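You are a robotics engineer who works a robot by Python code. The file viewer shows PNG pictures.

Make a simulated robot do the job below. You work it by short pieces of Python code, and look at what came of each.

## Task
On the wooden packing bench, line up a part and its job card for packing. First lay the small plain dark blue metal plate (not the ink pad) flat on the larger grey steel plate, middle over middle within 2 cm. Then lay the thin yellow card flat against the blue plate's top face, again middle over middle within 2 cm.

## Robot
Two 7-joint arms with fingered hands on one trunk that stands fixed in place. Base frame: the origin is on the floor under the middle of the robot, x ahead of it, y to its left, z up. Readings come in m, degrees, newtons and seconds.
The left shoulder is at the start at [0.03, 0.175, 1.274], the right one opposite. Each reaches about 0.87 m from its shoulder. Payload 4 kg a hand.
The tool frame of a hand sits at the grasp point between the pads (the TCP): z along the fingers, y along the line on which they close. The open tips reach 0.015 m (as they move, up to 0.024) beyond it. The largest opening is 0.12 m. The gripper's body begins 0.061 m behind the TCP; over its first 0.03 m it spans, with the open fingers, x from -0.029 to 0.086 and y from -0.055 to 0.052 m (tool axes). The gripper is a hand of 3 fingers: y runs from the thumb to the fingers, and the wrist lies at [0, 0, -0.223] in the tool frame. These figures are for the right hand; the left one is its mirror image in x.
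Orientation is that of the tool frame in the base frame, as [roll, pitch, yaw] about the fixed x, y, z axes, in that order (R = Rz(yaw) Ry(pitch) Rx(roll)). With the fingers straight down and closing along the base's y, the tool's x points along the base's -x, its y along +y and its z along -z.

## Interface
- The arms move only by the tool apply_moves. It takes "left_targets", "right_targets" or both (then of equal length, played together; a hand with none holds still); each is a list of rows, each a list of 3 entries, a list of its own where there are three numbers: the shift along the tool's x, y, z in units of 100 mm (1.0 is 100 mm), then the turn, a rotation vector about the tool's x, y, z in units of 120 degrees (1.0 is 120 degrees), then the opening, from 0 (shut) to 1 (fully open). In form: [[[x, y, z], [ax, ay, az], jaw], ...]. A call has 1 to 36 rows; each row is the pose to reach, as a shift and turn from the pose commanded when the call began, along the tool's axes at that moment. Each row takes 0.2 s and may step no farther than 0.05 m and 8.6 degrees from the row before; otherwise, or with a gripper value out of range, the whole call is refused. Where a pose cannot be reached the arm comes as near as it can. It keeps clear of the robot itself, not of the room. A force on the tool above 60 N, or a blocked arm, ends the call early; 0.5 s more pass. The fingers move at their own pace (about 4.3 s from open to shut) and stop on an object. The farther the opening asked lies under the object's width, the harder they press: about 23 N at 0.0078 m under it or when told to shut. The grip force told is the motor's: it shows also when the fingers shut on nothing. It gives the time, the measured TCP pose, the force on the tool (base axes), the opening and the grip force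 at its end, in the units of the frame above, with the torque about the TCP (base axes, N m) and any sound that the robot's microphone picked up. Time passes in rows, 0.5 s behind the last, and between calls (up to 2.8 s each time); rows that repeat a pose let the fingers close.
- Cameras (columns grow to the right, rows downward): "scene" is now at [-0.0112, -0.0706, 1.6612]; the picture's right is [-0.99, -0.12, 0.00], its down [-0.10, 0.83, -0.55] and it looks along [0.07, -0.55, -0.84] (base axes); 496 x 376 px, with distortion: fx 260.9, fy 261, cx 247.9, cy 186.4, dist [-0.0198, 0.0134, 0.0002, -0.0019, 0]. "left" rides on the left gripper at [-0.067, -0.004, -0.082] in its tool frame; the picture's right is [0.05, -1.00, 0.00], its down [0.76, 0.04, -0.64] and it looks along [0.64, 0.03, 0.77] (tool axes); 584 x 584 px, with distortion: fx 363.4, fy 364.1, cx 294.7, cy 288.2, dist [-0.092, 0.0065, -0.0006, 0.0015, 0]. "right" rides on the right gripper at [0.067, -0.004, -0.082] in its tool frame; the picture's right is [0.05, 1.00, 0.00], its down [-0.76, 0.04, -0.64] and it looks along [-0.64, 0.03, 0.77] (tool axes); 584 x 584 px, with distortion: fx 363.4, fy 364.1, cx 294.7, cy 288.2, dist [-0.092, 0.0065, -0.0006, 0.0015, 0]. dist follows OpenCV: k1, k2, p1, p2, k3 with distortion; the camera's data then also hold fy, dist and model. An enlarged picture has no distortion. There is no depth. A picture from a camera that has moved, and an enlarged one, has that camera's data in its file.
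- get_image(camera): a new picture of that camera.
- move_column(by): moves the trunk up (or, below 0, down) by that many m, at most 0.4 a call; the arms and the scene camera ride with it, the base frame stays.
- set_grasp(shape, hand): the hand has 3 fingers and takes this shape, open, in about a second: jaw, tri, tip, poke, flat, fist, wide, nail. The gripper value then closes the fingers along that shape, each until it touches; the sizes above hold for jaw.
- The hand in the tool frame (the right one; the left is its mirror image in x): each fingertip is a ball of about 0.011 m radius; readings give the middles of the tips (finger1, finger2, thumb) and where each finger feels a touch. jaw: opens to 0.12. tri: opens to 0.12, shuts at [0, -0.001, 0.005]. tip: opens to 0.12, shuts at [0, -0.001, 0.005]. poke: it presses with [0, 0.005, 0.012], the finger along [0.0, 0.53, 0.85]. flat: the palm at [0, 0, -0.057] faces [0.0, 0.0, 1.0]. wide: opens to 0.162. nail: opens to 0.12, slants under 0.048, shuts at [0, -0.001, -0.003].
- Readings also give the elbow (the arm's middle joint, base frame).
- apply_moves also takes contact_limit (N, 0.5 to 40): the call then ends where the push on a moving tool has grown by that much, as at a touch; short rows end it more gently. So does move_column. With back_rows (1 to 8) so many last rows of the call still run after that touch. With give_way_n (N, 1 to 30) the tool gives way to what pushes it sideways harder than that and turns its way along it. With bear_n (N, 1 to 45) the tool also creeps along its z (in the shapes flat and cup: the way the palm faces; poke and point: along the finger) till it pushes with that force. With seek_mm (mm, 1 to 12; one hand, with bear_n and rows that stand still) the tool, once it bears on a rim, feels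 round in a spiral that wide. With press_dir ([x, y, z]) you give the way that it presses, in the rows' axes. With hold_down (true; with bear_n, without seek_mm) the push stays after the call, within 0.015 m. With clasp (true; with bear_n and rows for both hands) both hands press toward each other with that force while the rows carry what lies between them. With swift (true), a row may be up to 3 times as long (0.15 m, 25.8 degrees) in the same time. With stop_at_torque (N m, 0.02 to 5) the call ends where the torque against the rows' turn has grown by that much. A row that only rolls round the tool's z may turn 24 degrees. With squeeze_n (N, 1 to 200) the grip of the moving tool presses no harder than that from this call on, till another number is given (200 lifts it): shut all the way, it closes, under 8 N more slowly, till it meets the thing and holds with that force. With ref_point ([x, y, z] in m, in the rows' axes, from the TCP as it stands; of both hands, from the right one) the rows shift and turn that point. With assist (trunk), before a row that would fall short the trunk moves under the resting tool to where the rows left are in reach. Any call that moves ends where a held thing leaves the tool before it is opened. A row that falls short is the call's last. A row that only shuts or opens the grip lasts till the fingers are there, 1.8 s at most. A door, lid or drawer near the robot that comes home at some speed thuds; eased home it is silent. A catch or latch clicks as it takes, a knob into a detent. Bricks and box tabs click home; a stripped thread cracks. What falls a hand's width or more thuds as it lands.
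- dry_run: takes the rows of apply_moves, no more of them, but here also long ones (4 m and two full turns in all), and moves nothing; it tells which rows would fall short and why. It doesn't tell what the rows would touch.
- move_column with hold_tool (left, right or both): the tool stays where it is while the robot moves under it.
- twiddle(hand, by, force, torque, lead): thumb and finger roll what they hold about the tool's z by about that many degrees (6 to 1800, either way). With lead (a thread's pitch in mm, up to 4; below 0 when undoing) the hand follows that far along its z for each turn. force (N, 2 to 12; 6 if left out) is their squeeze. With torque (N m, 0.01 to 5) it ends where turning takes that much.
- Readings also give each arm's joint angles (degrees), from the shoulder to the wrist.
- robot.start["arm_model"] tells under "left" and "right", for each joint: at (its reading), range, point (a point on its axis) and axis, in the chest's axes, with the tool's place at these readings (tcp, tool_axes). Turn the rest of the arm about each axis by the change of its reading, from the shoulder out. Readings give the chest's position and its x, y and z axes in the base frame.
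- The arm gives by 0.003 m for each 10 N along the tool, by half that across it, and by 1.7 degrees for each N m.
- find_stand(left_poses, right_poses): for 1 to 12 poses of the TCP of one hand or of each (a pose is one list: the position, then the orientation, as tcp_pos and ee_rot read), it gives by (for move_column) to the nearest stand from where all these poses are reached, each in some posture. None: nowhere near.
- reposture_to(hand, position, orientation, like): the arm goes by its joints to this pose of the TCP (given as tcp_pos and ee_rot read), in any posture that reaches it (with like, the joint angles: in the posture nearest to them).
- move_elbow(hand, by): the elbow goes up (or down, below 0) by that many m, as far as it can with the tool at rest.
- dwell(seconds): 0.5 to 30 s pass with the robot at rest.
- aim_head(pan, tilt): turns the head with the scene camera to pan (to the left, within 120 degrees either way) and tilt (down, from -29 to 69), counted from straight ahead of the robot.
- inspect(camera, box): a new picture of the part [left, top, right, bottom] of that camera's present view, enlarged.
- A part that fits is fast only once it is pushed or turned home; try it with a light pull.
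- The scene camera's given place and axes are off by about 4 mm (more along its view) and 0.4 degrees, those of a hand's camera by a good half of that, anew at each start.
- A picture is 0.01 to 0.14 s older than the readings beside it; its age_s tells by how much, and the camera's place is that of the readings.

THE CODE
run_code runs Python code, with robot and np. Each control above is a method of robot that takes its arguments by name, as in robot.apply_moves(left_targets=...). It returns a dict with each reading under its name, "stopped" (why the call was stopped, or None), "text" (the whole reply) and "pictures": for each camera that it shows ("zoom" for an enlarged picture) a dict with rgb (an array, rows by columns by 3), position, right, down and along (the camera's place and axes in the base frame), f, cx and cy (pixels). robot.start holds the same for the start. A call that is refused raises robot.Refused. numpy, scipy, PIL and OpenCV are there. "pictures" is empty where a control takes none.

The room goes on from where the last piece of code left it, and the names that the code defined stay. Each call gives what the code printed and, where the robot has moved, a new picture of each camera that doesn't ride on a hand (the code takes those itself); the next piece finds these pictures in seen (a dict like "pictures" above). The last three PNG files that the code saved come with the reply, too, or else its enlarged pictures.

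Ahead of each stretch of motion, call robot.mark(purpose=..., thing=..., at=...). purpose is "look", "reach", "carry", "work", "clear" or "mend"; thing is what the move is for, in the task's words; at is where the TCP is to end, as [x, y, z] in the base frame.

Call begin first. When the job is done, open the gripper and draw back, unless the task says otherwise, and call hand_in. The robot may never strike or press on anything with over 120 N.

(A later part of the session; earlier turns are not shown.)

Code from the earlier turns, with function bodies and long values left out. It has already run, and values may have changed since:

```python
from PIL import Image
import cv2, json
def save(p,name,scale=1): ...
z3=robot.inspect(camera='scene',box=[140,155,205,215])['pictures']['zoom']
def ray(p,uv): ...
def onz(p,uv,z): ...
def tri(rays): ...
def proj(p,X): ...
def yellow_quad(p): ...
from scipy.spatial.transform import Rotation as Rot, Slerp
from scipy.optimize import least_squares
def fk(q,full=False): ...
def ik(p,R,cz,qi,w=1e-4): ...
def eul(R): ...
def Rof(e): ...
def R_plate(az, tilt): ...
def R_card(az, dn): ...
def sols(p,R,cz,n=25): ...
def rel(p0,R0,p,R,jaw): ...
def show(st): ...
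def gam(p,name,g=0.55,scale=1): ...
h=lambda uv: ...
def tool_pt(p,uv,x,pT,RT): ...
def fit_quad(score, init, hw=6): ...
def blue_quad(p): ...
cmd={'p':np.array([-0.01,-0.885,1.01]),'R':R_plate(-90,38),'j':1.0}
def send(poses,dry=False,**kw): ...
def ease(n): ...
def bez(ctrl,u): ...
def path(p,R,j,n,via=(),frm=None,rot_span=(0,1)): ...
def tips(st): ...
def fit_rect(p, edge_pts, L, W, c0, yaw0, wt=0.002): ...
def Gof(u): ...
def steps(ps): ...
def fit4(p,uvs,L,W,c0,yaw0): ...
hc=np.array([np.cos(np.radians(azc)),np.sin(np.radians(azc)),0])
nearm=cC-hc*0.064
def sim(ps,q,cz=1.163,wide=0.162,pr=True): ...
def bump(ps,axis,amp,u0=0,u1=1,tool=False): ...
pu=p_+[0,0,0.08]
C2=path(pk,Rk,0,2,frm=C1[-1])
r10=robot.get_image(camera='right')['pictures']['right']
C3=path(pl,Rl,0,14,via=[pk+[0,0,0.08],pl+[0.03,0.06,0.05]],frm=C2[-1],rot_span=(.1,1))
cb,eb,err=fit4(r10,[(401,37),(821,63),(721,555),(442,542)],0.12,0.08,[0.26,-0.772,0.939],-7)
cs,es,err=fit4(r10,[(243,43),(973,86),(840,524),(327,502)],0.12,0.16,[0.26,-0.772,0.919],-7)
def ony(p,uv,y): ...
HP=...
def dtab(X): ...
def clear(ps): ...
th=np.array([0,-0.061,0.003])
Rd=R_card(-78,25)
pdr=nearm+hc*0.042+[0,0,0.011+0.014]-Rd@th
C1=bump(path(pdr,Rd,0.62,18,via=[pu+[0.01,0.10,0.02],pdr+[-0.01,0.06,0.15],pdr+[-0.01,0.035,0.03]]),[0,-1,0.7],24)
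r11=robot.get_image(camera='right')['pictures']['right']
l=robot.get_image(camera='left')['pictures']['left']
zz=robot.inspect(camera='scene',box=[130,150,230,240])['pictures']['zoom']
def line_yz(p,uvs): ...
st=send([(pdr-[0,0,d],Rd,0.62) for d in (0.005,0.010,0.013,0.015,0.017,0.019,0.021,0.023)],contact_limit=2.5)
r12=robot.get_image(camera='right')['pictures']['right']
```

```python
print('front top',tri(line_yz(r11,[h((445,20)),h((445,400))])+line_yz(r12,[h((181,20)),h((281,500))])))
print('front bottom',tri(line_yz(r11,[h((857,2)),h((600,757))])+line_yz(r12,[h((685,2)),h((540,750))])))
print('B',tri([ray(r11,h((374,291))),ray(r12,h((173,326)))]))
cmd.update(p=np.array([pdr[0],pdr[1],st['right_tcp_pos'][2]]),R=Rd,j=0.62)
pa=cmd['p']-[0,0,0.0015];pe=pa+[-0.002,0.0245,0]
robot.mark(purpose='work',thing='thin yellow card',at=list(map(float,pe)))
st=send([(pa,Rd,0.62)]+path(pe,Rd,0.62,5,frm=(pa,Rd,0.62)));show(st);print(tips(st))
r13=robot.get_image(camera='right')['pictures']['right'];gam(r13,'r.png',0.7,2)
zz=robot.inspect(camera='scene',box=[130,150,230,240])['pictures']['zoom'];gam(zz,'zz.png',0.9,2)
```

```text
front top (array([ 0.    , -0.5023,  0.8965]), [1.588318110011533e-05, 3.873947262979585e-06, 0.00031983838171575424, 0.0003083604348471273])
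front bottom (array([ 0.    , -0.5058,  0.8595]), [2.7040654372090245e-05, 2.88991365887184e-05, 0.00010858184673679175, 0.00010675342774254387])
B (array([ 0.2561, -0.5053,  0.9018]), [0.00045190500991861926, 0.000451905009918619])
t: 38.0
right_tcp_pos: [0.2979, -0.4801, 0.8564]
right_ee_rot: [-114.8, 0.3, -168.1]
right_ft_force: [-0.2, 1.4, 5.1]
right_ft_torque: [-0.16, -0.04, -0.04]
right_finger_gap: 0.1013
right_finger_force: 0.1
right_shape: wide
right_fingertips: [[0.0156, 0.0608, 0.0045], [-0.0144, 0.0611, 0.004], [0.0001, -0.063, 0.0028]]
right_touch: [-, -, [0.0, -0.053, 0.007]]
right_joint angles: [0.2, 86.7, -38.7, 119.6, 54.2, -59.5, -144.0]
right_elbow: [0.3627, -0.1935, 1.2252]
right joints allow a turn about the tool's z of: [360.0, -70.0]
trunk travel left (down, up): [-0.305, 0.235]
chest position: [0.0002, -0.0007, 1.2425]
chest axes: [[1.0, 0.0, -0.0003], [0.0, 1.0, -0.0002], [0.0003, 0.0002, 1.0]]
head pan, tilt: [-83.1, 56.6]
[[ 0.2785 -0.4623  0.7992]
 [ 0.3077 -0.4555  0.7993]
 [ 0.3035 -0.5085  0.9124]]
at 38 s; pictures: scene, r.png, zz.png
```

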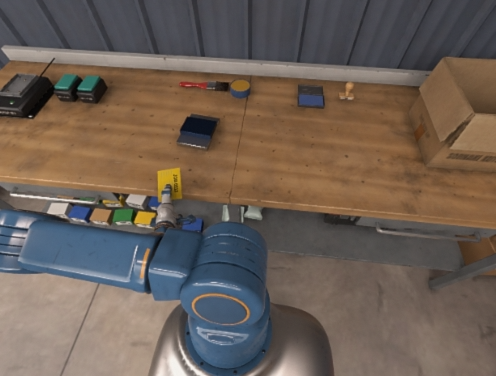

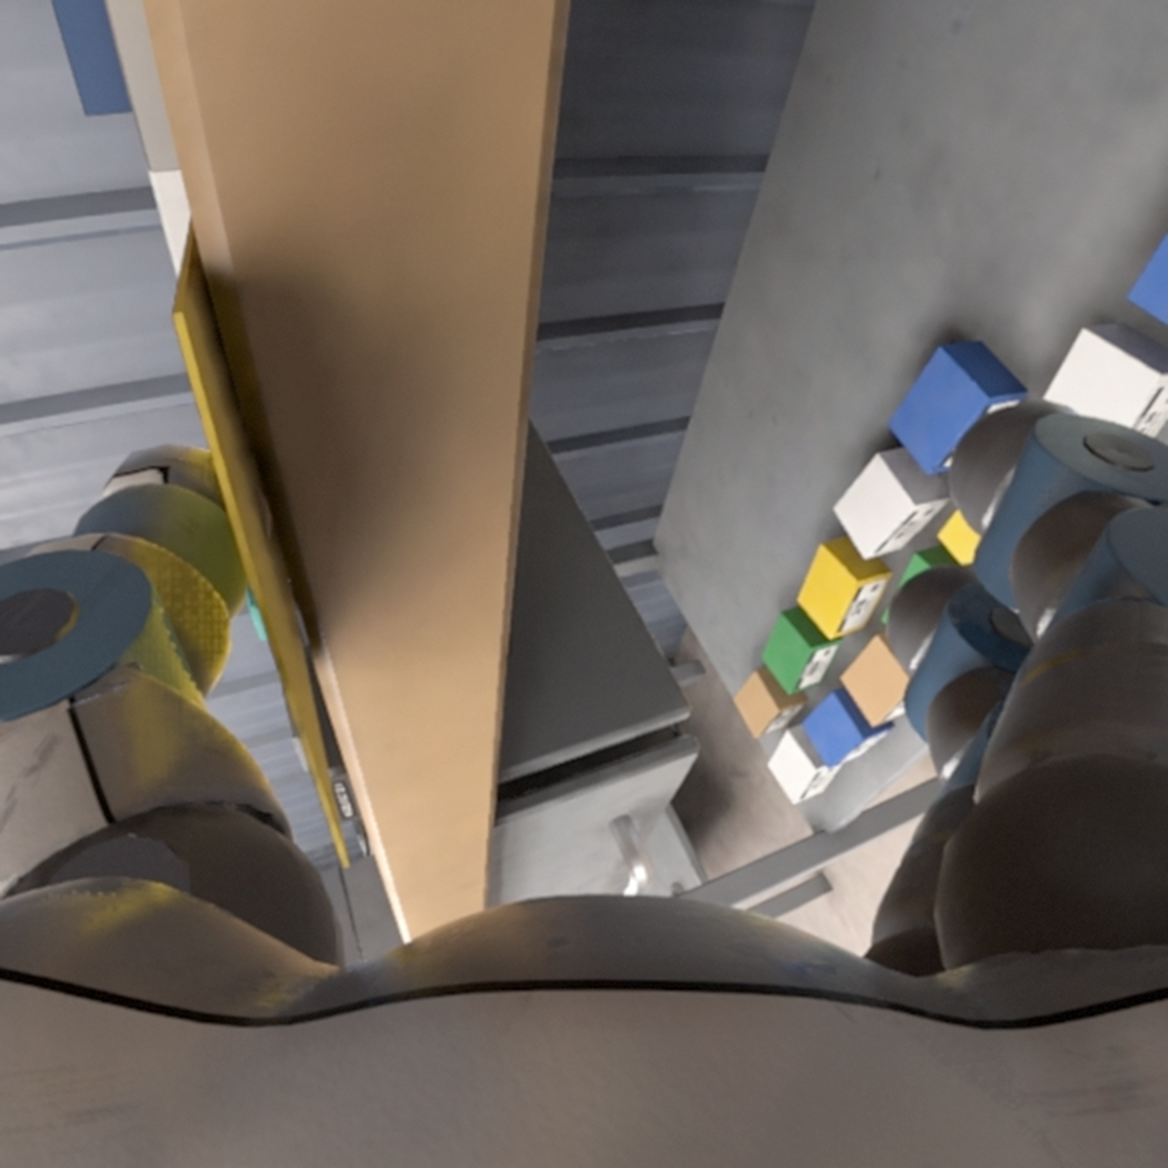

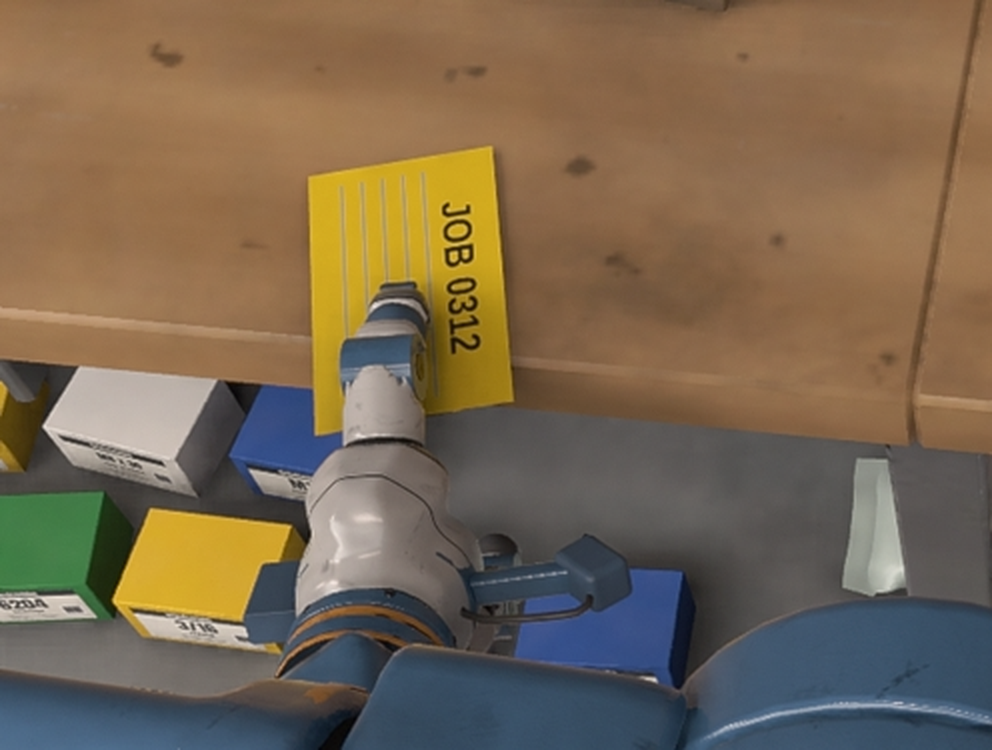

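```python
print('front top',tri(line_yz(r11,[h((445,20)),h((445,400))])+line_yz(r12,[h((181,20)),h((281,500))])+line_yz(r13,[h((184,20)),h((222,230))])))
print('front bottom',tri(line_yz(r11,[h((857,2)),h((600,757))])+line_yz(r12,[h((685,2)),h((540,750))])+line_yz(r13,[h((558,2)),h((495,750))])))
K=np.array([onz(zz,h(uv),0.9012) for uv in [(492,146),(513,401),(315,436),(308,177)]]);print(K,K.mean(0),[np.linalg.norm(K[i]-K[(i+1)%4]) for i in range(4)])
e=K[0]-K[1]+K[3]-K[2];print(np.degrees(np.arctan2(e[1],e[0])))
print('B',tri([ray(r13,h((174,314))),ray(zz,h((513,401)))]),'C',tri([ray(r13,h((342,868))),ray(zz,h((315,436)))]))
print('thumb in zoom',proj(zz,tips(st)[2])*2,'cam',proj(zz,r13['position'])*2)
print('B,C in hand',proj(r13,K[1:3])*2)
print('edge',onz(zz,h((600,362)),0.9),onz(zz,h((600,372)),0.896))
z4=robot.inspect(camera='scene',box=[165,100,235,160])['pictures']['zoom'];gam(z4,'z4.png',0.7,2)
def corners(c,e,L,W): return c+np.array([[a*L/2,b*W/2,0] for a,b in [(-1,-1),(-1,1),(1,1),(1,-1)]])@Rof([0,0,e]).T
print(proj(z4,corners(cb,-7.5,.12,.08))*2)
```

```text
front top (array([ 0.    , -0.5045,  0.8959]), [3.040641708271924e-05, 9.851730946801307e-06, 0.00035833811227958866, 0.0010112047210490594, 0.0009257698894060981, 0.0004822538433299034])
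front bottom (array([ 0.    , -0.5077,  0.8579]), [0.00017108346435438376, 0.00011338403811658043, 0.00021732883561989547, 0.0004402774519777497, 0.00023367149301853352, 0.00014854231833481835])
[[ 0.2949 -0.5979  0.9012]
 [ 0.2538 -0.4766  0.9012]
 [ 0.3257 -0.4521  0.9012]
 [ 0.367  -0.5727  0.9012]] [ 0.3104 -0.5248  0.9012] [np.float64(0.12802791822829857), np.float64(0.0760136424171155), np.float64(0.12751883148366025), np.float64(0.07636262501675832)]
-71.18637536801714
B (array([ 0.2527, -0.4781,  0.9001]), [0.0017397334158648834, 0.0017397334158648502]) C (array([ 0.3258, -0.456 ,  0.9   ]), [0.003071930172065882, 0.0030719301720659696])
thumb in zoom [[404.8327 304.2675]] cam [[571.3146 541.7774]]
B,C in hand [[168.5489 361.5098]
 [352.3146 915.6106]]
edge [ 0.2247 -0.499   0.9   ] [ 0.2249 -0.4967  0.896 ]
[[707.5188 264.5486]
 [622.154  449.5528]
 [238.7777 376.3746]
 [338.9635 197.4664]]
at 38 s; pictures: z4.png
```

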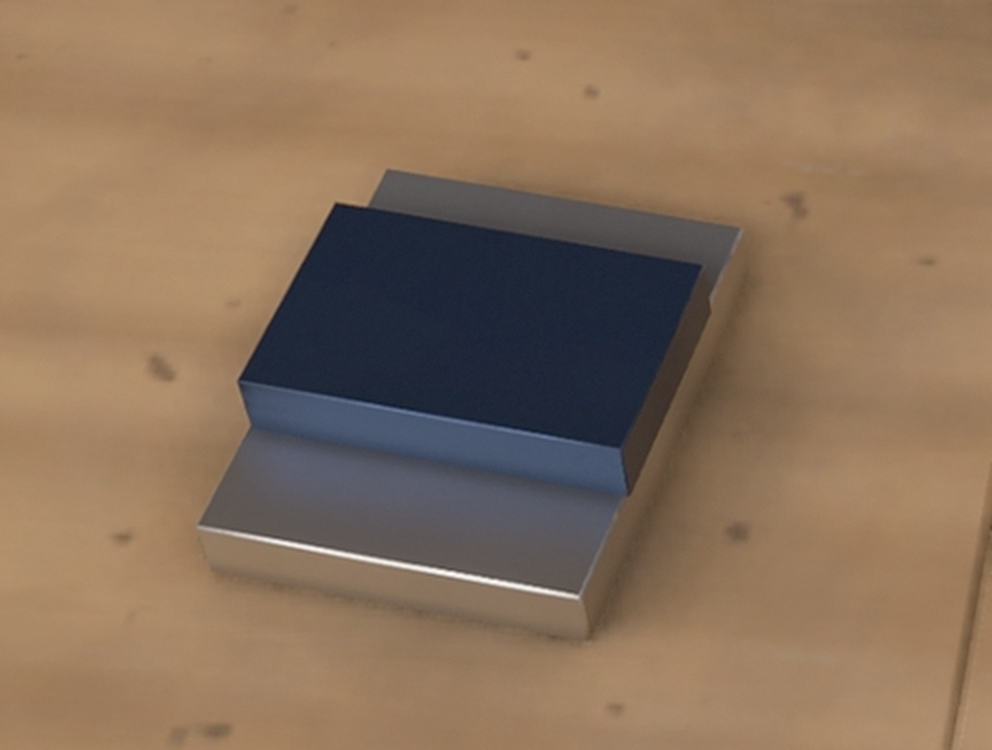

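```python
azc=-71.5;hc=np.array([np.cos(np.radians(azc)),np.sin(np.radians(azc)),0])
nearm=np.array([0.2888,-0.4682,0.9006]);cp_t=np.array([0,-0.0015,0.0055])
Rk=R_card(azc,13);pk=nearm+hc*0.008-Rk@cp_t
robot.mark(purpose='reach',thing='thin yellow card',at=list(map(float,pk)))
D=path(pk,Rk,0.13,13,via=[cmd['p']+[0,0,0.04],pk+[0.002,-0.006,0]])
D=[(p,R,float(np.interp(i,[0,11],[0.62,0.13]))) for i,(p,R,j) in enumerate(D)]
for p,R,j in D:
    w=0.011+0.081*j;print(round(j,2),p+R@[0,-w,.003],p+R@[.015,w,.007])
st=send(D);show(st);print(tips(st))
r14=robot.get_image(camera='right')['pictures']['right'];gam(r14,'r.png',0.7,2)
zz=robot.inspect(camera='scene',box=[130,150,230,240])['pictures']['zoom'];gam(zz,'zz.png',0.9,2)
```

```text
0.62 [ 0.3038 -0.5057  0.9136] [ 0.2792 -0.4627  0.8006]
0.58 [ 0.3034 -0.5035  0.9168] [ 0.2795 -0.4649  0.8098]
0.53 [ 0.3028 -0.5012  0.9208] [ 0.2796 -0.4671  0.8198]
0.49 [ 0.3019 -0.4988  0.9247] [ 0.2795 -0.4693  0.8297]
0.44 [ 0.3007 -0.4963  0.928 ] [ 0.2791 -0.4713  0.8391]
0.4 [ 0.2994 -0.4936  0.9301] [ 0.2786 -0.4731  0.8474]
0.35 [ 0.2979 -0.4909  0.931 ] [ 0.278  -0.4745  0.8546]
0.31 [ 0.2965 -0.4882  0.9306] [ 0.2774 -0.4756  0.8606]
0.26 [ 0.2951 -0.4855  0.9291] [ 0.2768 -0.4764  0.8658]
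0.22 [ 0.2939 -0.483   0.9267] [ 0.2764 -0.4769  0.8702]
0.17 [ 0.293  -0.4806  0.9238] [ 0.2762 -0.4772  0.8741]
0.13 [ 0.2923 -0.4786  0.9206] [ 0.2761 -0.4775  0.8778]
0.13 [ 0.292  -0.4777  0.9207] [ 0.2759 -0.477   0.8778]
t: 41.0
right_tcp_pos: [0.2912, -0.472, 0.9003]
right_ee_rot: [-103.3, 0.4, -161.7]
right_ft_force: [-0.2, 0.1, -0.4]
right_ft_torque: [-0.01, 0.03, 0.03]
right_finger_gap: 0.024
right_finger_force: 11.9
right_shape: wide
right_fingertips: [[0.0148, 0.0221, 0.004], [-0.0151, 0.0225, 0.0035], [0.0003, -0.0218, 0.0015]]
right_joint angles: [-3.7, 91.5, -39.7, 125.1, 58.1, -72.9, -138.5]
right_elbow: [0.3647, -0.1669, 1.2092]
right joints allow a turn about the tool's z of: [350.0, -50.0]
trunk travel left (down, up): [-0.305, 0.235]
chest position: [0.0009, 0.0004, 1.2422]
chest axes: [[1.0, 0.0, -0.0004], [0.0, 1.0, 0.0001], [0.0004, -0.0001, 1.0]]
head pan, tilt: [-83.1, 56.6]
[[ 0.2769 -0.4755  0.8778]
 [ 0.3051 -0.4655  0.8777]
 [ 0.2928 -0.4783  0.9212]]
at 41 s; pictures: scene, r.png, zz.png
```

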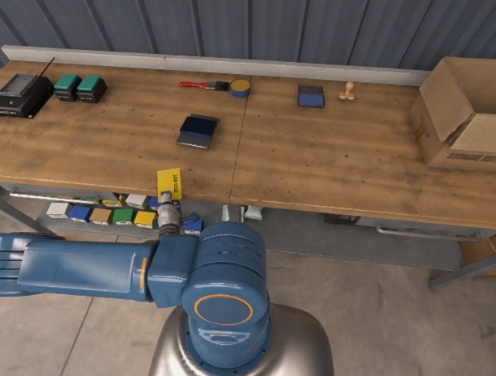

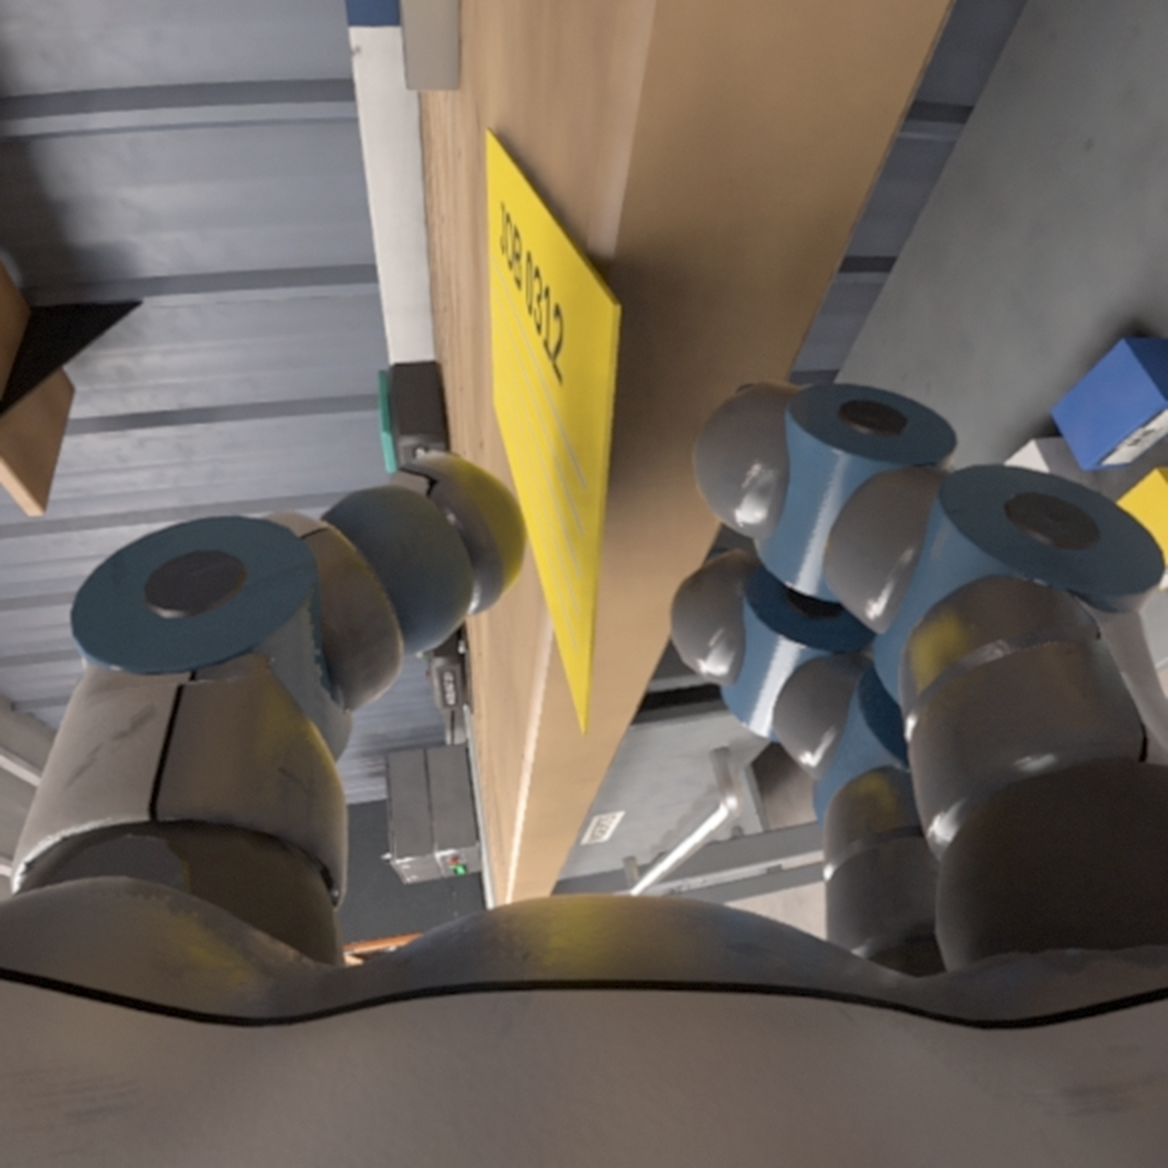

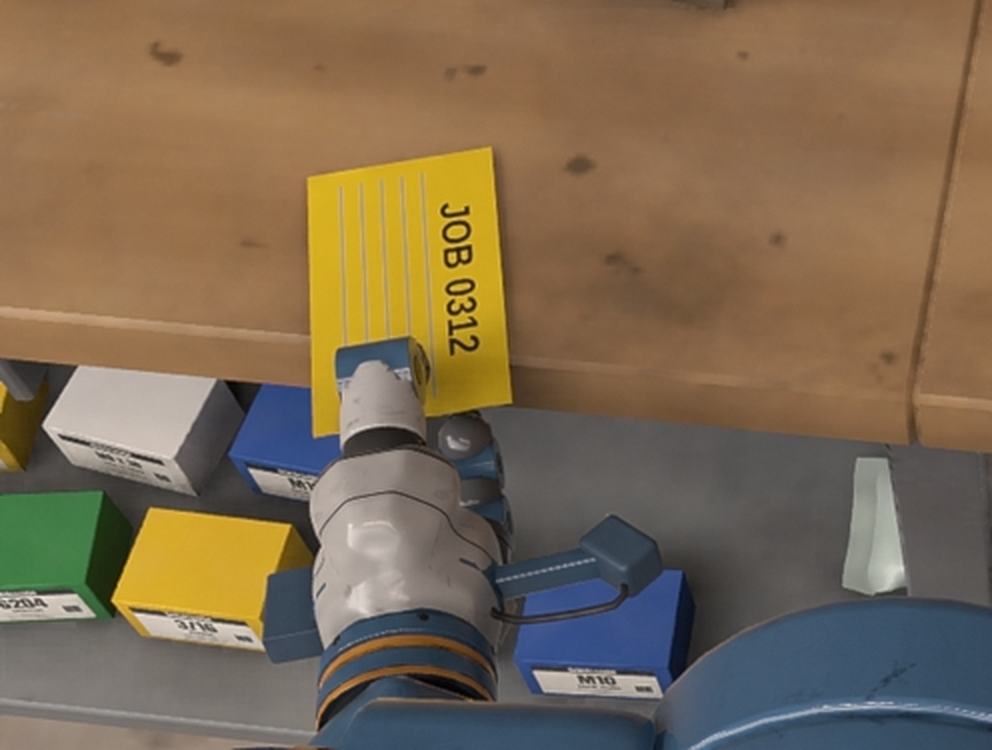

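```python
pT=np.array(st['right_tcp_pos']);RT=Rof(st['right_ee_rot'])
def fit_pts(obs,model,c0,yaw0,flat=False):
    def f(x):
        R=Rot.from_euler('xyz',x[3:]).as_matrix();out=[]
        for p,i,uv in obs: out+=list(proj(p,x[:3]+R@model[i])[0]-h(uv))
        return np.r_[out,(1000 if flat else 0.01)*x[3:5]]
    r=least_squares(f,np.r_[c0,0,0,np.radians(yaw0)],x_scale=[.01]*3+[.1]*3)
    return r.x[:3],np.degrees(r.x[3:]),np.abs(r.fun).max()
CM=np.array([[.064,-.038,0],[-.064,-.038,0],[-.064,.038,0],[.064,.038,0]])
for flat in (False,True):
    c_,e_,err=fit_pts([(r14,i,uv) for i,uv in enumerate([(486,128),(615,304),(582,733),(493,410)])],CM,[.31,-.527,.9],-71,flat);print(c_,e_,err)
    Rc=Rof(e_);print('tips in card frame',(tips(st)-c_)@Rc)
for n,uv,x in [('f1 dip',(872,417),.0275),('f1 pip',(1052,520),.028),('th pip',(195,583),.014)]:
    print(n,tool_pt(r14,h(uv),x,pT,RT))
def overlay(p,st,name):
    pT=np.array(st['right_tcp_pos']);RT=Rof(st['right_ee_rot'])
    im=(255*(p['rgb']/255.)**.7).astype(np.uint8);im=cv2.resize(im,None,fx=2,fy=2,interpolation=cv2.INTER_CUBIC)
    for X in tips(st):
        d=X-p['position'];d/=np.linalg.norm(d);e1=np.cross(d,[0,0,1]);e1/=np.linalg.norm(e1);e2=np.cross(d,e1)
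        ring=proj(p,np.array([X+.011*(np.cos(a)*e1+np.sin(a)*e2) for a in np.linspace(0,6.28,30)]))*2
        cv2.polylines(im,[ring.astype(np.int32)],True,(255,0,0),1)
    Image.fromarray(im).save(name)
g=robot.get_image(camera='right');print(g.keys())
overlay(r14,st,'f.png');overlay(zz,st,'f2.png')
```

```text
[ 0.3117 -0.5313  0.9023] [  0.5037   0.1599 -71.4251] 2.2127172774341943
tips in card frame [[-0.0639 -0.0154 -0.0246]
 [-0.0644  0.0145 -0.0249]
 [-0.0563 -0.0009  0.0187]]
[ 0.3116 -0.5312  0.9023] [  0.0187   0.0107 -71.4517] 2.283206604267548
tips in card frame [[-0.0639 -0.0152 -0.0246]
 [-0.0644  0.0147 -0.0246]
 [-0.0562 -0.001   0.0188]]
f1 dip [ 0.0275  0.0292 -0.0058]
f1 pip [ 0.028   0.0413 -0.0262]
th pip [ 0.014  -0.0458 -0.025 ]
dict_keys(['stopped', 'text', 'taken', 'pictures'])
at 41 s; pictures: f.png, f2.png
```

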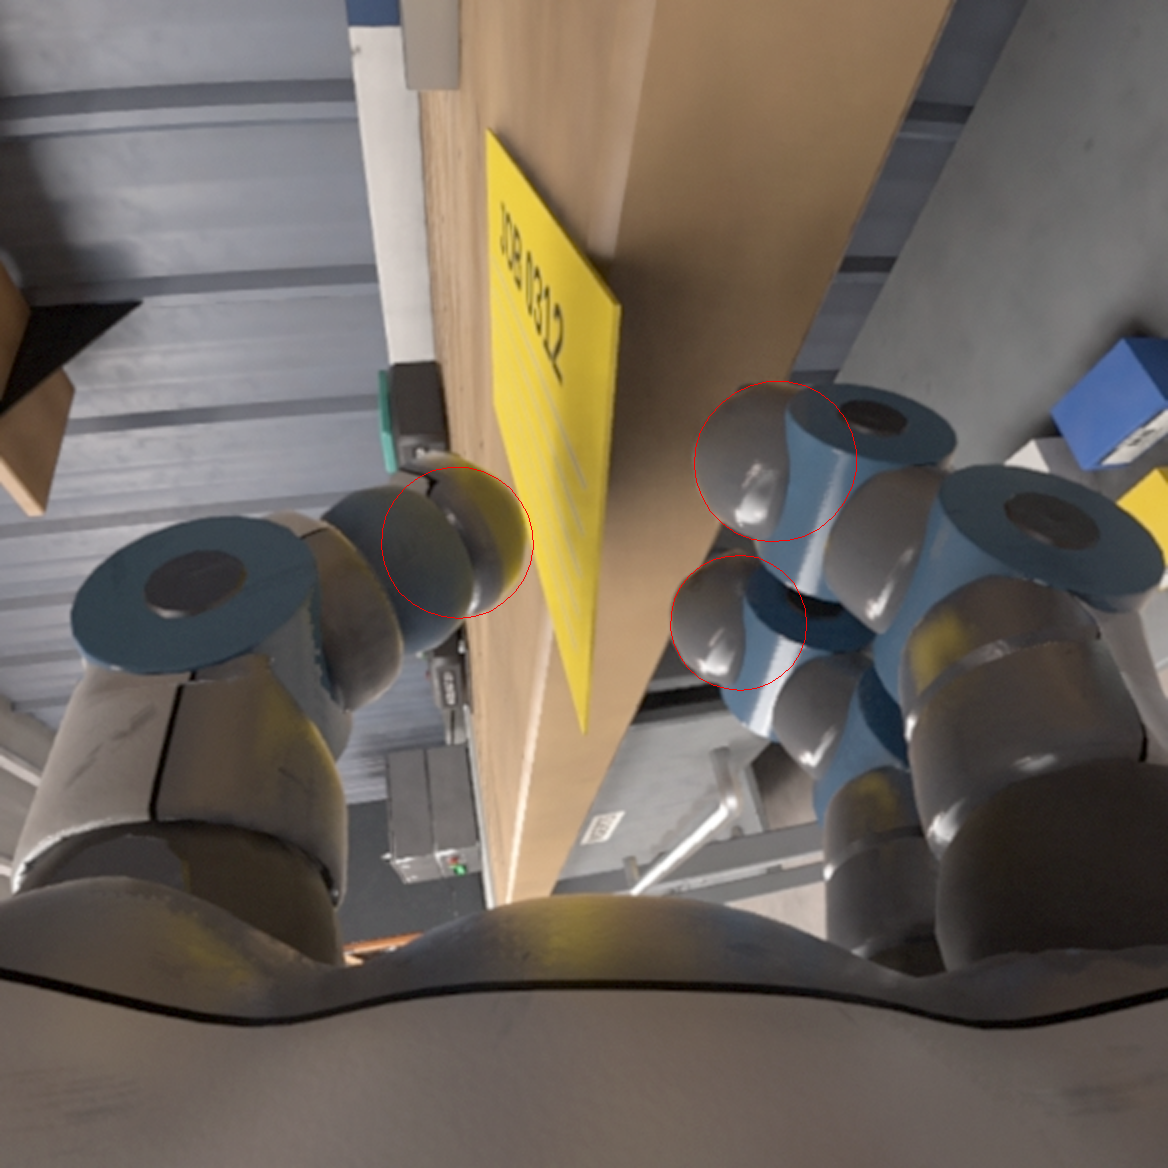

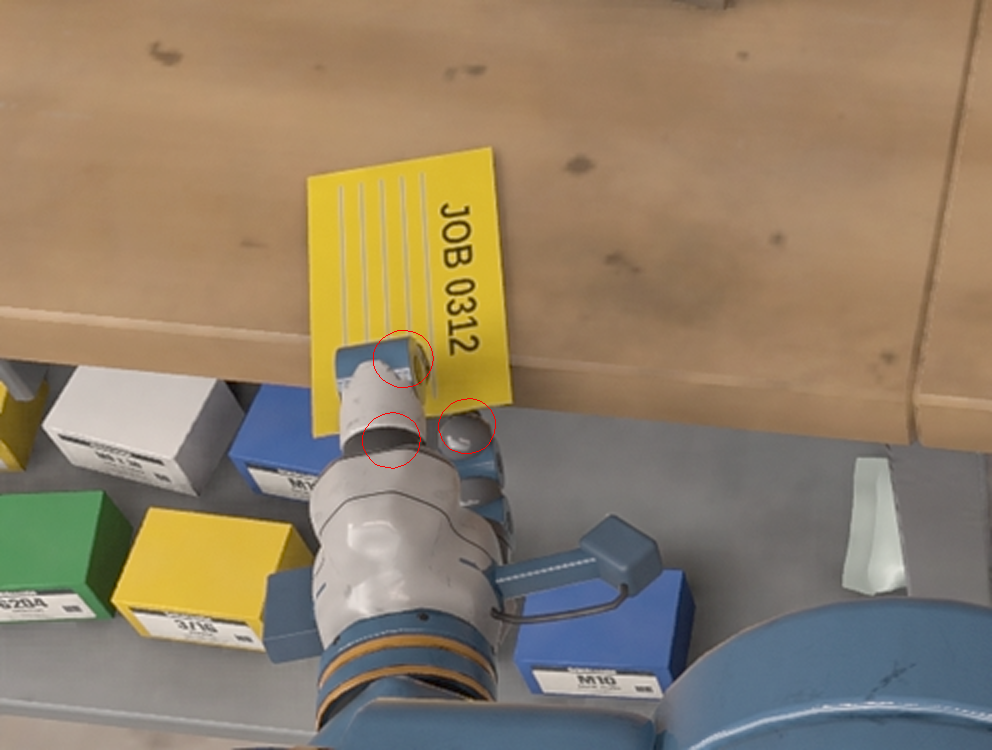

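```python
Rk=R_card(azc,11);pk2=pk+hc*0.004+[0,0,0.001]
st=send([(pk2,Rk,0.1),(pk2,Rk,0.0)],squeeze_n=14);show(st);print(tips(st));print((tips(st)-c_)@Rc)
r15=robot.get_image(camera='right')['pictures']['right'];overlay(r15,st,'r.png')
```

```text
t: 42.5
right_tcp_pos: [0.2921, -0.475, 0.9022]
right_ee_rot: [-101.2, 0.0, -161.7]
right_ft_force: [0.9, -1.1, 0.2]
right_ft_torque: [0.01, 0.02, -0.03]
right_finger_gap: 0.0001
right_finger_force: 14.1
right_shape: wide
right_fingertips: [[0.0151, 0.0098, 0.0081], [-0.0157, 0.0102, 0.0084], [0.0002, -0.0107, 0.0035]]
right_touch: [[0.0157, 0.001, 0.0061], [-0.0153, 0.0006, 0.0058], [0.0003, -0.001, 0.0051]]
right_joint angles: [-3.5, 92.6, -40.0, 123.8, 59.8, -73.6, -139.3]
right_elbow: [0.3655, -0.1641, 1.2015]
right joints allow a turn about the tool's z of: [350.0, -50.0]
trunk travel left (down, up): [-0.305, 0.235]
chest position: [0.0009, 0.0004, 1.2422]
chest axes: [[1.0, 0.0, -0.0004], [0.0, 1.0, 0.0], [0.0004, 0.0, 1.0]]
head pan, tilt: [-83.1, 56.6]
[[ 0.2797 -0.4855  0.891 ]
 [ 0.309  -0.476   0.8906]
 [ 0.2936 -0.4803  0.912 ]]
[[-0.0535 -0.0158 -0.0113]
 [-0.0532  0.015  -0.0118]
 [-0.054  -0.0009  0.0097]]
at 42 s; pictures: scene, r.png
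```

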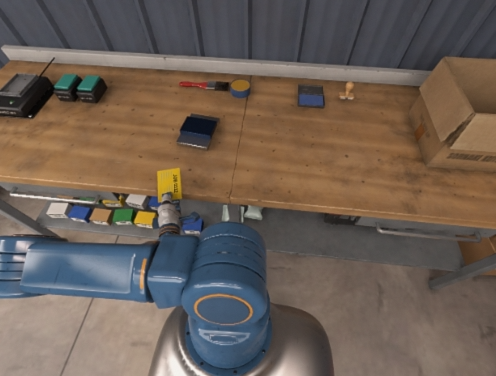

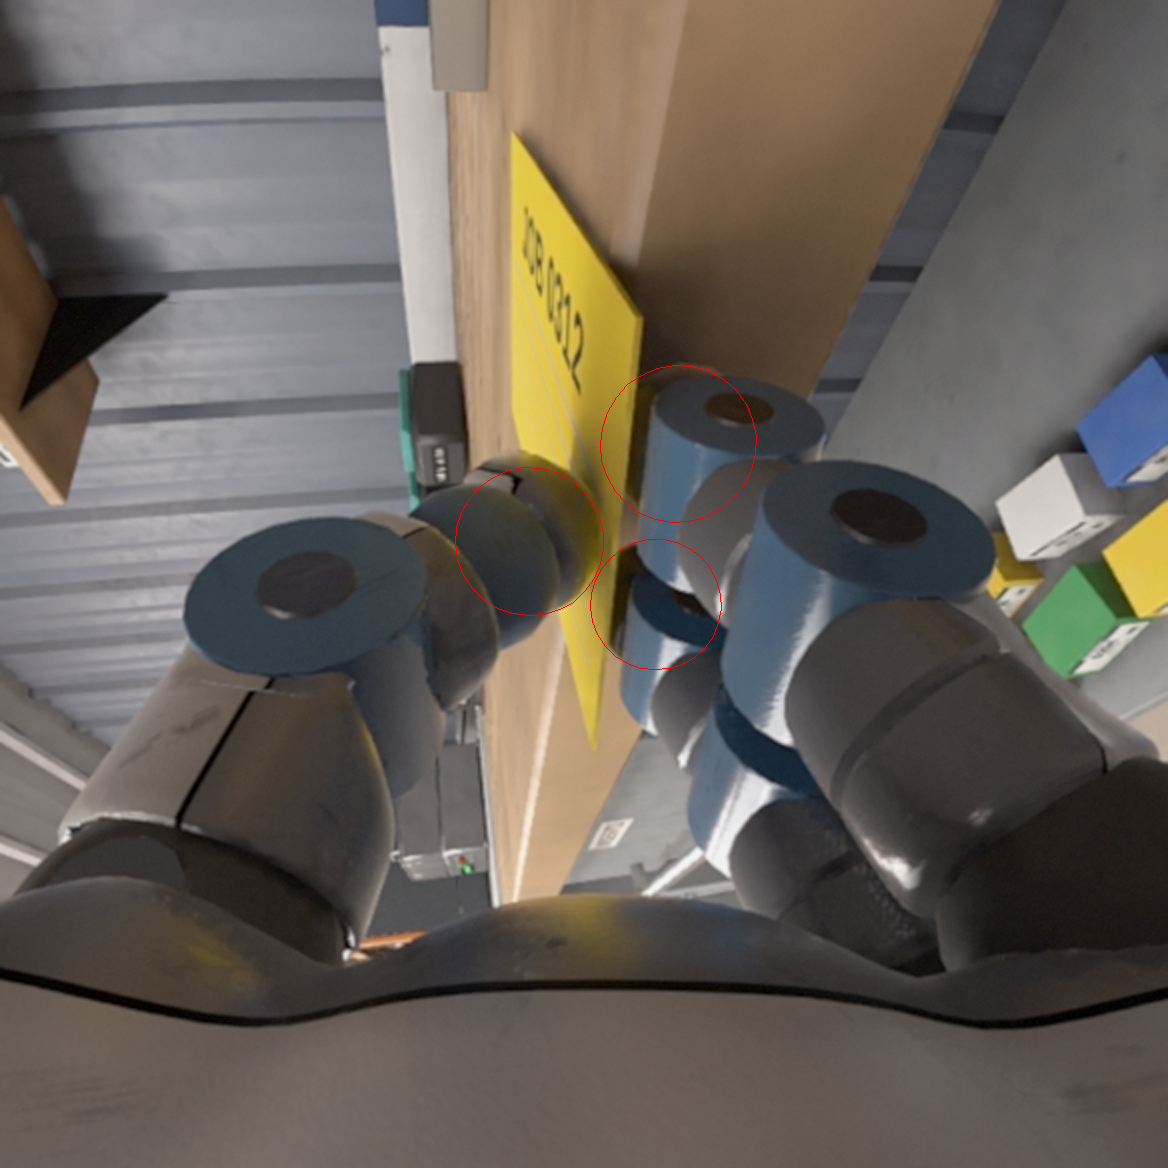

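```python
hb=np.array([np.cos(np.radians(-7.5)),np.sin(np.radians(-7.5)),0]);cBf=np.array([0.2607,-0.7730,0.9395])
cp_t=np.array([0,0,0.0058])
Rl=R_card(-7.5,17);pl=cBf-hb*0.075+[0,0,0.024]-Rl@cp_t
E1=path(pl,Rl,0.0,18,via=[cmd['p']+[0,0,0.10],cmd['p']+[-0.01,-0.08,0.10],pl+[0.01,0.05,0.025]],rot_span=(0.12,1))
print(steps(E1));q=np.array(st['right_joint angles'])
for p,R,j in E1:
    q,e=ik(p,R,1.243,q);far=p+R@(cp_t+0.118*np.array([0,-0.21,0.977]))
    print(np.round(q),round(e,4),p,far,fk(q,True)[2][3]+[0,0,1.243])
print(send(E1+[(pl-[0,0,.024],R_card(-7.5,21),0)],dry=True))
```

```text
(np.float64(0.03215263472848115), np.float64(5.358246434069963))
[  -4.   92.  -40.  125.   59.  -74. -139.] 0.0 [ 0.2908 -0.4745  0.9111] [ 0.33   -0.5917  0.9123] [ 0.3623 -0.1625  1.2071]
[  -5.   90.  -41.  127.   58.  -74. -138.] 0.0 [ 0.2905 -0.476   0.9237] [ 0.3297 -0.5932  0.9249] [ 0.3633 -0.1624  1.2183]
[  -5.   88.  -42.  129.   57.  -74. -138.] 0.0 [ 0.2898 -0.4796  0.9376] [ 0.329  -0.5968  0.9388] [ 0.3641 -0.1644  1.2306]
[  -5.   88.  -45.  132.   51.  -75. -134.] 0.0 [ 0.2883 -0.4863  0.9514] [ 0.3334 -0.6014  0.9521] [ 0.3642 -0.1655  1.2336]
[  -4.   88.  -49.  135.   44.  -79. -130.] 0.0 [ 0.2855 -0.4969  0.9639] [ 0.3392 -0.6082  0.9637] [ 0.3642 -0.1754  1.2308]
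[  -1.   89.  -54.  137.   36.  -84. -126.] 0.0 [ 0.281  -0.5118  0.9743] [ 0.3437 -0.6183  0.9732] [ 0.3634 -0.192   1.2218]
[   3.   90.  -60.  137.   27.  -91. -122.] 0.0 [ 0.2744 -0.5313  0.9822] [ 0.3463 -0.6319  0.9801] [ 0.36   -0.2157  1.2065]
[   9.   92.  -66.  135.   20.  -97. -118.] 0.0 [ 0.2658 -0.5549  0.9874] [ 0.3465 -0.6485  0.9842] [ 0.352  -0.2459  1.1869]
[  16.   94.  -72.  131.   13. -103. -116.] 0.0 [ 0.2552 -0.5818  0.9901] [ 0.3442 -0.6674  0.9857] [ 0.3379 -0.2811  1.1667]
[  24.   96.  -78.  124.    8. -108. -114.] 0.0 [ 0.2432 -0.6107  0.9906] [ 0.3397 -0.6877  0.9851] [ 0.3175 -0.3176  1.1489]
[  32.   96.  -83.  116.    4. -112. -113.] 0.0 [ 0.2305 -0.6402  0.9893] [ 0.3336 -0.708   0.9827] [ 0.2921 -0.3524  1.1348]
[  39.   97.  -87.  107.    1. -114. -112.] 0.0 [ 0.218  -0.6687  0.9866] [ 0.3266 -0.7271  0.979 ] [ 0.2632 -0.3835  1.1247]
[  46.   91.  -84.   97.   -9. -115. -119.] 0.0 [ 0.2066 -0.6946  0.9831] [ 0.3196 -0.7438  0.9745] [ 0.2328 -0.422   1.1444]
[  53.   91.  -86.   87.  -11. -115. -118.] 0.0 [ 0.197  -0.7169  0.979 ] [ 0.3134 -0.7573  0.9695] [ 0.2029 -0.4413  1.1377]
[  58.   91.  -88.   77.  -12. -114. -117.] 0.0 [ 0.1898 -0.7347  0.9749] [ 0.3086 -0.7671  0.9646] [ 0.1742 -0.4561  1.1332]
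[  63.   91.  -89.   68.  -13. -113. -117.] 0.0 [ 0.1849 -0.748   0.971 ] [ 0.3054 -0.7735  0.9601] [ 0.1482 -0.4669  1.1302]
[  67.   91.  -90.   60.  -13. -112. -116.] 0.0 [ 0.1821 -0.757   0.9677] [ 0.3036 -0.777   0.9563] [ 0.1264 -0.4742  1.1284]
[  70.   91.  -90.   54.  -14. -110. -116.] 0.0 [ 0.1808 -0.7625  0.9652] [ 0.3028 -0.7785  0.9535] [ 0.1101 -0.4786  1.1274]
every row is in reach
right fingertips at the last pose, as now bent (base frame): [[0.183, -0.779, 0.928], [0.187, -0.749, 0.928], [0.188, -0.764, 0.949]]
at 42 s; pictures: scene
```

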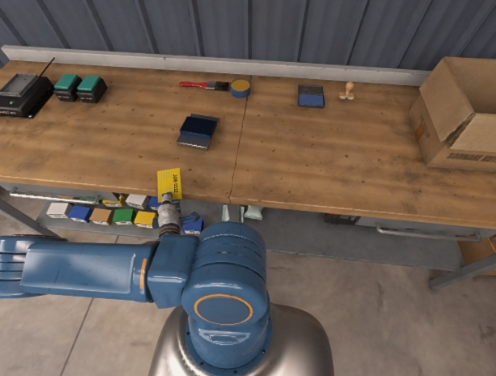

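```python
E1=path(pl,Rl,0.0,18,via=[cmd['p']+[0,0.012,0.10],cmd['p']+[-0.01,-0.08,0.10],pl+[0.005,0.04,0.025]],rot_span=(0.2,1))
d=send(E1+[(pl-[0,0,.024],R_card(-7.5,21),0)],dry=True);print(steps(E1),d)
if d.startswith('every'):
    robot.mark(purpose='carry',thing='thin yellow card',at=list(map(float,pl-[0,0,0.023])))
    st=send(E1);show(st);print(tips(st))
    r16=robot.get_image(camera='right')['pictures']['right'];gam(r16,'r.png',0.7,2)
    zz=robot.inspect(camera='scene',box=[160,95,260,170])['pictures']['zoom'];gam(zz,'zz.png',0.8,2)
```

```text
(np.float64(0.03351273486981288), np.float64(5.894071077476959)) every row is in reach
right fingertips at the last pose, as now bent (base frame): [[0.183, -0.779, 0.928], [0.187, -0.749, 0.928], [0.188, -0.764, 0.949]]
t: 46.6
right_tcp_pos: [0.1806, -0.7648, 0.9638]
right_ee_rot: [-106.7, 0.2, -97.7]
right_ft_force: [0.5, -0.3, 0.4]
right_ft_torque: [-0.01, 0.01, -0.01]
right_finger_gap: 0.0002
right_finger_force: 14.4
right_shape: wide
right_fingertips: [[0.0153, 0.0094, 0.0084], [-0.0151, 0.0088, 0.0067], [0.0002, -0.0107, 0.0035]]
right_touch: [[0.0153, 0.0013, 0.005], [-0.0146, 0.001, 0.0056], [-0.0001, -0.0017, 0.005]]
right_joint angles: [70.2, 94.1, -96.4, 53.5, -5.8, -110.6, -112.3]
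right_elbow: [0.1074, -0.4723, 1.1115]
right joints allow a turn about the tool's z of: [300.0, -70.0]
trunk travel left (down, up): [-0.305, 0.235]
chest position: [0.001, 0.0008, 1.2427]
chest axes: [[1.0, 0.0, -0.0004], [0.0, 1.0, 0.0], [0.0004, 0.0, 1.0]]
head pan, tilt: [-83.1, 56.6]
[[ 0.1839 -0.7806  0.9523]
 [ 0.1865 -0.7503  0.9535]
 [ 0.1869 -0.7659  0.973 ]]
at 47 s; pictures: scene, r.png, zz.png
```

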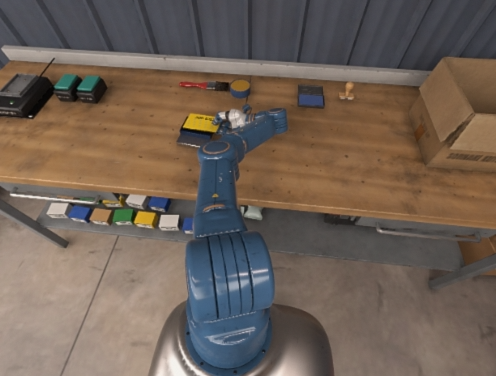

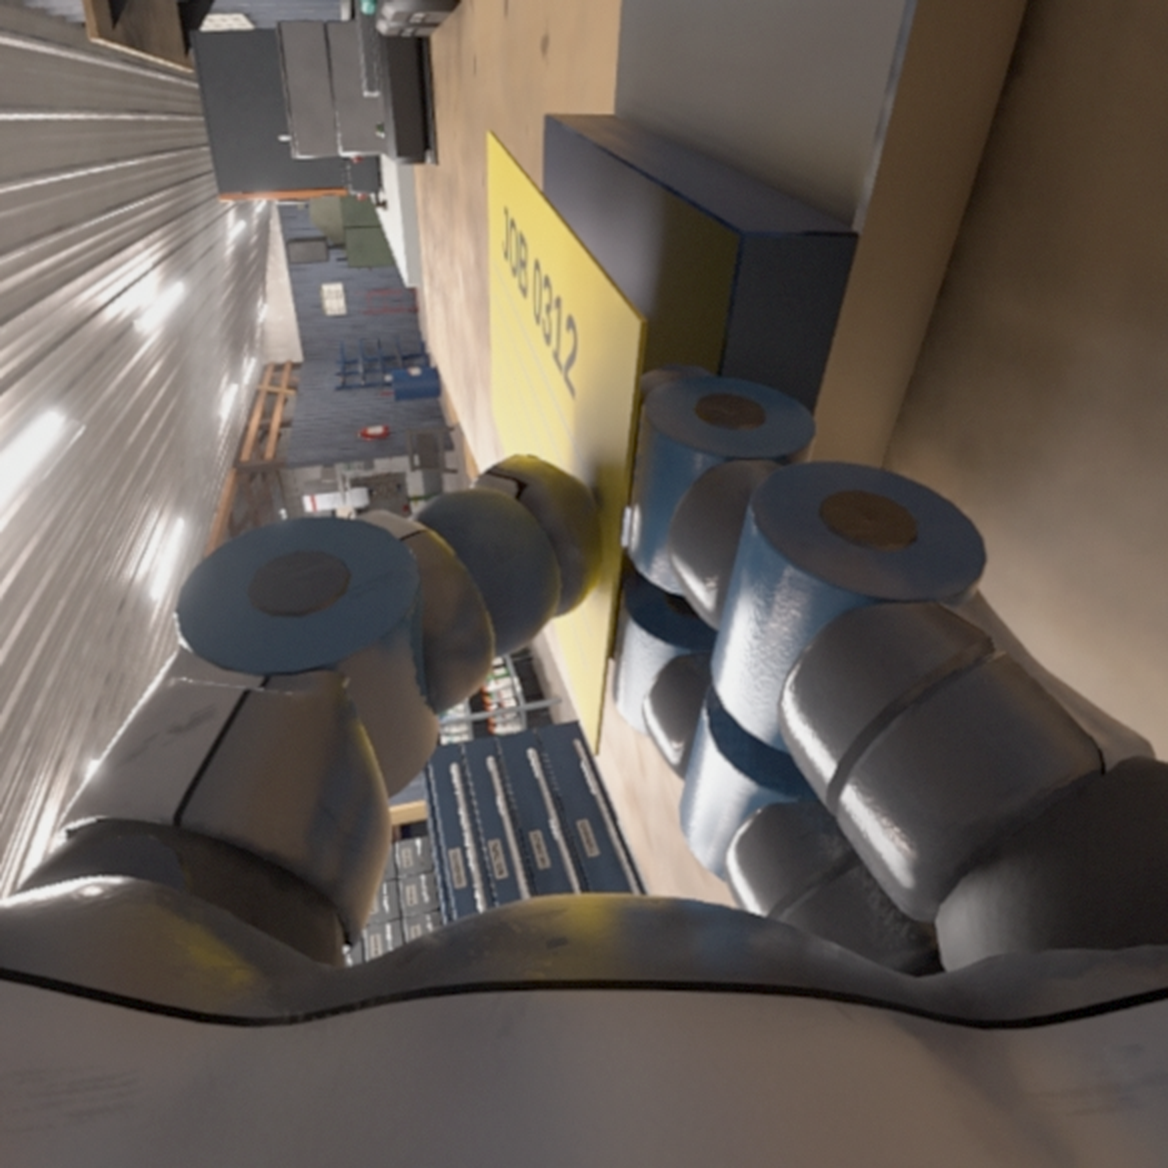

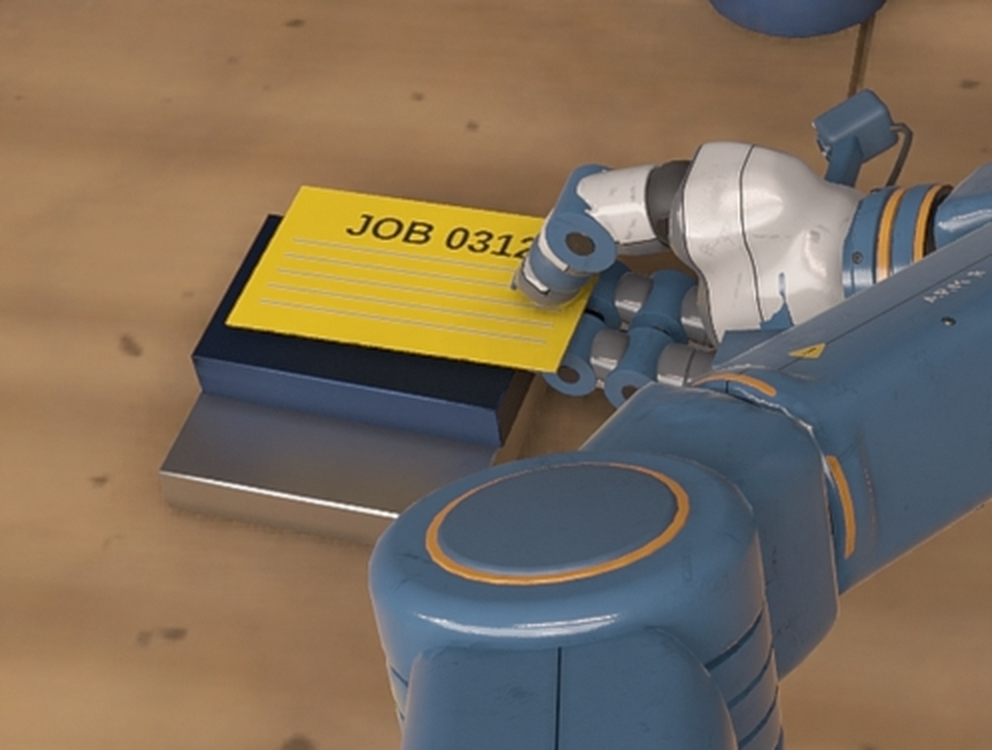

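```python
BM=np.array([[.06,-.04,0],[-.06,-.04,0],[-.06,-.04,-.02],[.06,-.04,-.02]])
b_,be,err=fit_pts([(r16,i,uv) for i,uv in enumerate([(546,115),(740,235),(857,233),(614,114)])],BM,cBf,-7.5,True);print('blue',b_,be,err)
c_,e_,err=fit_pts([(r16,i,uv) for i,uv in enumerate([(487,130),(641,321),(596,754),(492,410)])],CM,[.24,-.77,.96],-7.5);print('card',c_,e_,err)
Rb=Rof([0,0,-7.5])
print('card in blue frame',(c_-b_)@Rb,'tips',(tips(st)-b_)@Rb)
print('tips in card',(tips(st)-c_)@Rof(e_))
print(tri([ray(r16,h((487,130))),ray(zz,h((303,186)))]),tri([ray(r16,h((596,754))),ray(zz,h((556,371)))]),tri([ray(r16,h((546,115))),ray(zz,h((269,214)))]))
```

```text
blue [ 0.2639 -0.7749  0.937 ] [-0.0027  0.0036 -7.8384] 0.5297212828984357
card [ 0.2386 -0.7727  0.9603] [ 0.439   2.8219 -7.721 ] 0.13711077829765372
card in blue frame [-0.0254 -0.0011  0.0233] tips [[-0.0787 -0.0161  0.0153]
 [-0.08    0.0143  0.0165]
 [-0.0775 -0.0011  0.036 ]]
tips in card [[-0.0527 -0.0153 -0.0105]
 [-0.0543  0.0151 -0.0096]
 [-0.0527 -0.0001  0.0102]]
(array([ 0.2994, -0.8183,  0.9555]), [0.0011009697971419397, 0.0011009697971420818]) (array([ 0.1821, -0.7242,  0.9629]), [0.00028726298914600484, 0.00028726298914610746]) (array([ 0.3175, -0.822 ,  0.9361]), [0.0008660049140905582, 0.0008660049140903391])
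at 47 s; pictures: none, as the robot has not moved
```

```python
azp=-7.7;hb=np.array([np.cos(np.radians(azp)),np.sin(np.radians(azp)),0]);lb=np.cross([0,0,1],hb)
cp0=cmd['p']+cmd['R']@cp_t
Rl2=R_card(azp,21);cp1=cp0+hb*0.005+lb*0.0005+[0,0,-0.0250];pl2=cp1-Rl2@cp_t
robot.mark(purpose='carry',thing='thin yellow card',at=list(map(float,pl2)))
st=send(path(pl2,Rl2,0.0,6,via=[cmd['p']+hb*0.005-[0,0,0.01]]),contact_limit=4);show(st);print((tips(st)-b_)@Rb)
r17=robot.get_image(camera='right')['pictures']['right'];gam(r17,'r.png',0.7,2)
zz=robot.inspect(camera='scene',box=[160,95,260,170])['pictures']['zoom'];gam(zz,'zz.png',0.8,2)
```

```text
STOPPED stopped in row 4 (right hand): the force on the tool changed by as much as was asked; the commanded pose now lies on the row's line, as far along as the tool got
t: 48.0
right_tcp_pos: [0.1855, -0.7632, 0.9568]
right_ee_rot: [-108.6, -0.1, -97.5]
right_ft_force: [0.0, -0.4, 0.3]
right_ft_torque: [-0.01, -0.01, -0.04]
right_finger_gap: 0.0006
right_finger_force: 14.0
right_shape: wide
right_fingertips: [[0.0144, 0.0078, 0.0069], [-0.0145, 0.0086, 0.0074], [0.0002, -0.0107, 0.0035]]
right_touch: [[0.0145, 0.0016, 0.0064], [-0.0147, -0.0004, 0.0053], [-0.0001, -0.0019, 0.0045]]
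right_joint angles: [69.5, 94.5, -97.2, 53.9, -6.8, -109.4, -112.6]
right_elbow: [0.1132, -0.4734, 1.1124]
right joints allow a turn about the tool's z of: [300.0, -80.0]
trunk travel left (down, up): [-0.305, 0.235]
chest position: [0.0008, 0.0012, 1.2426]
chest axes: [[1.0, 0.0, -0.0002], [0.0, 1.0, -0.0003], [0.0002, 0.0003, 1.0]]
head pan, tilt: [-83.1, 56.6]
stopped in row 4 (right hand): the force on the tool changed by as much as was asked; the commanded pose now lies on the row's line, as far along as the tool got
[[-0.0752 -0.013   0.0102]
 [-0.075   0.0159  0.0093]
 [-0.0726  0.0012  0.0288]]
at 48 s; pictures: scene, r.png, zz.png
```

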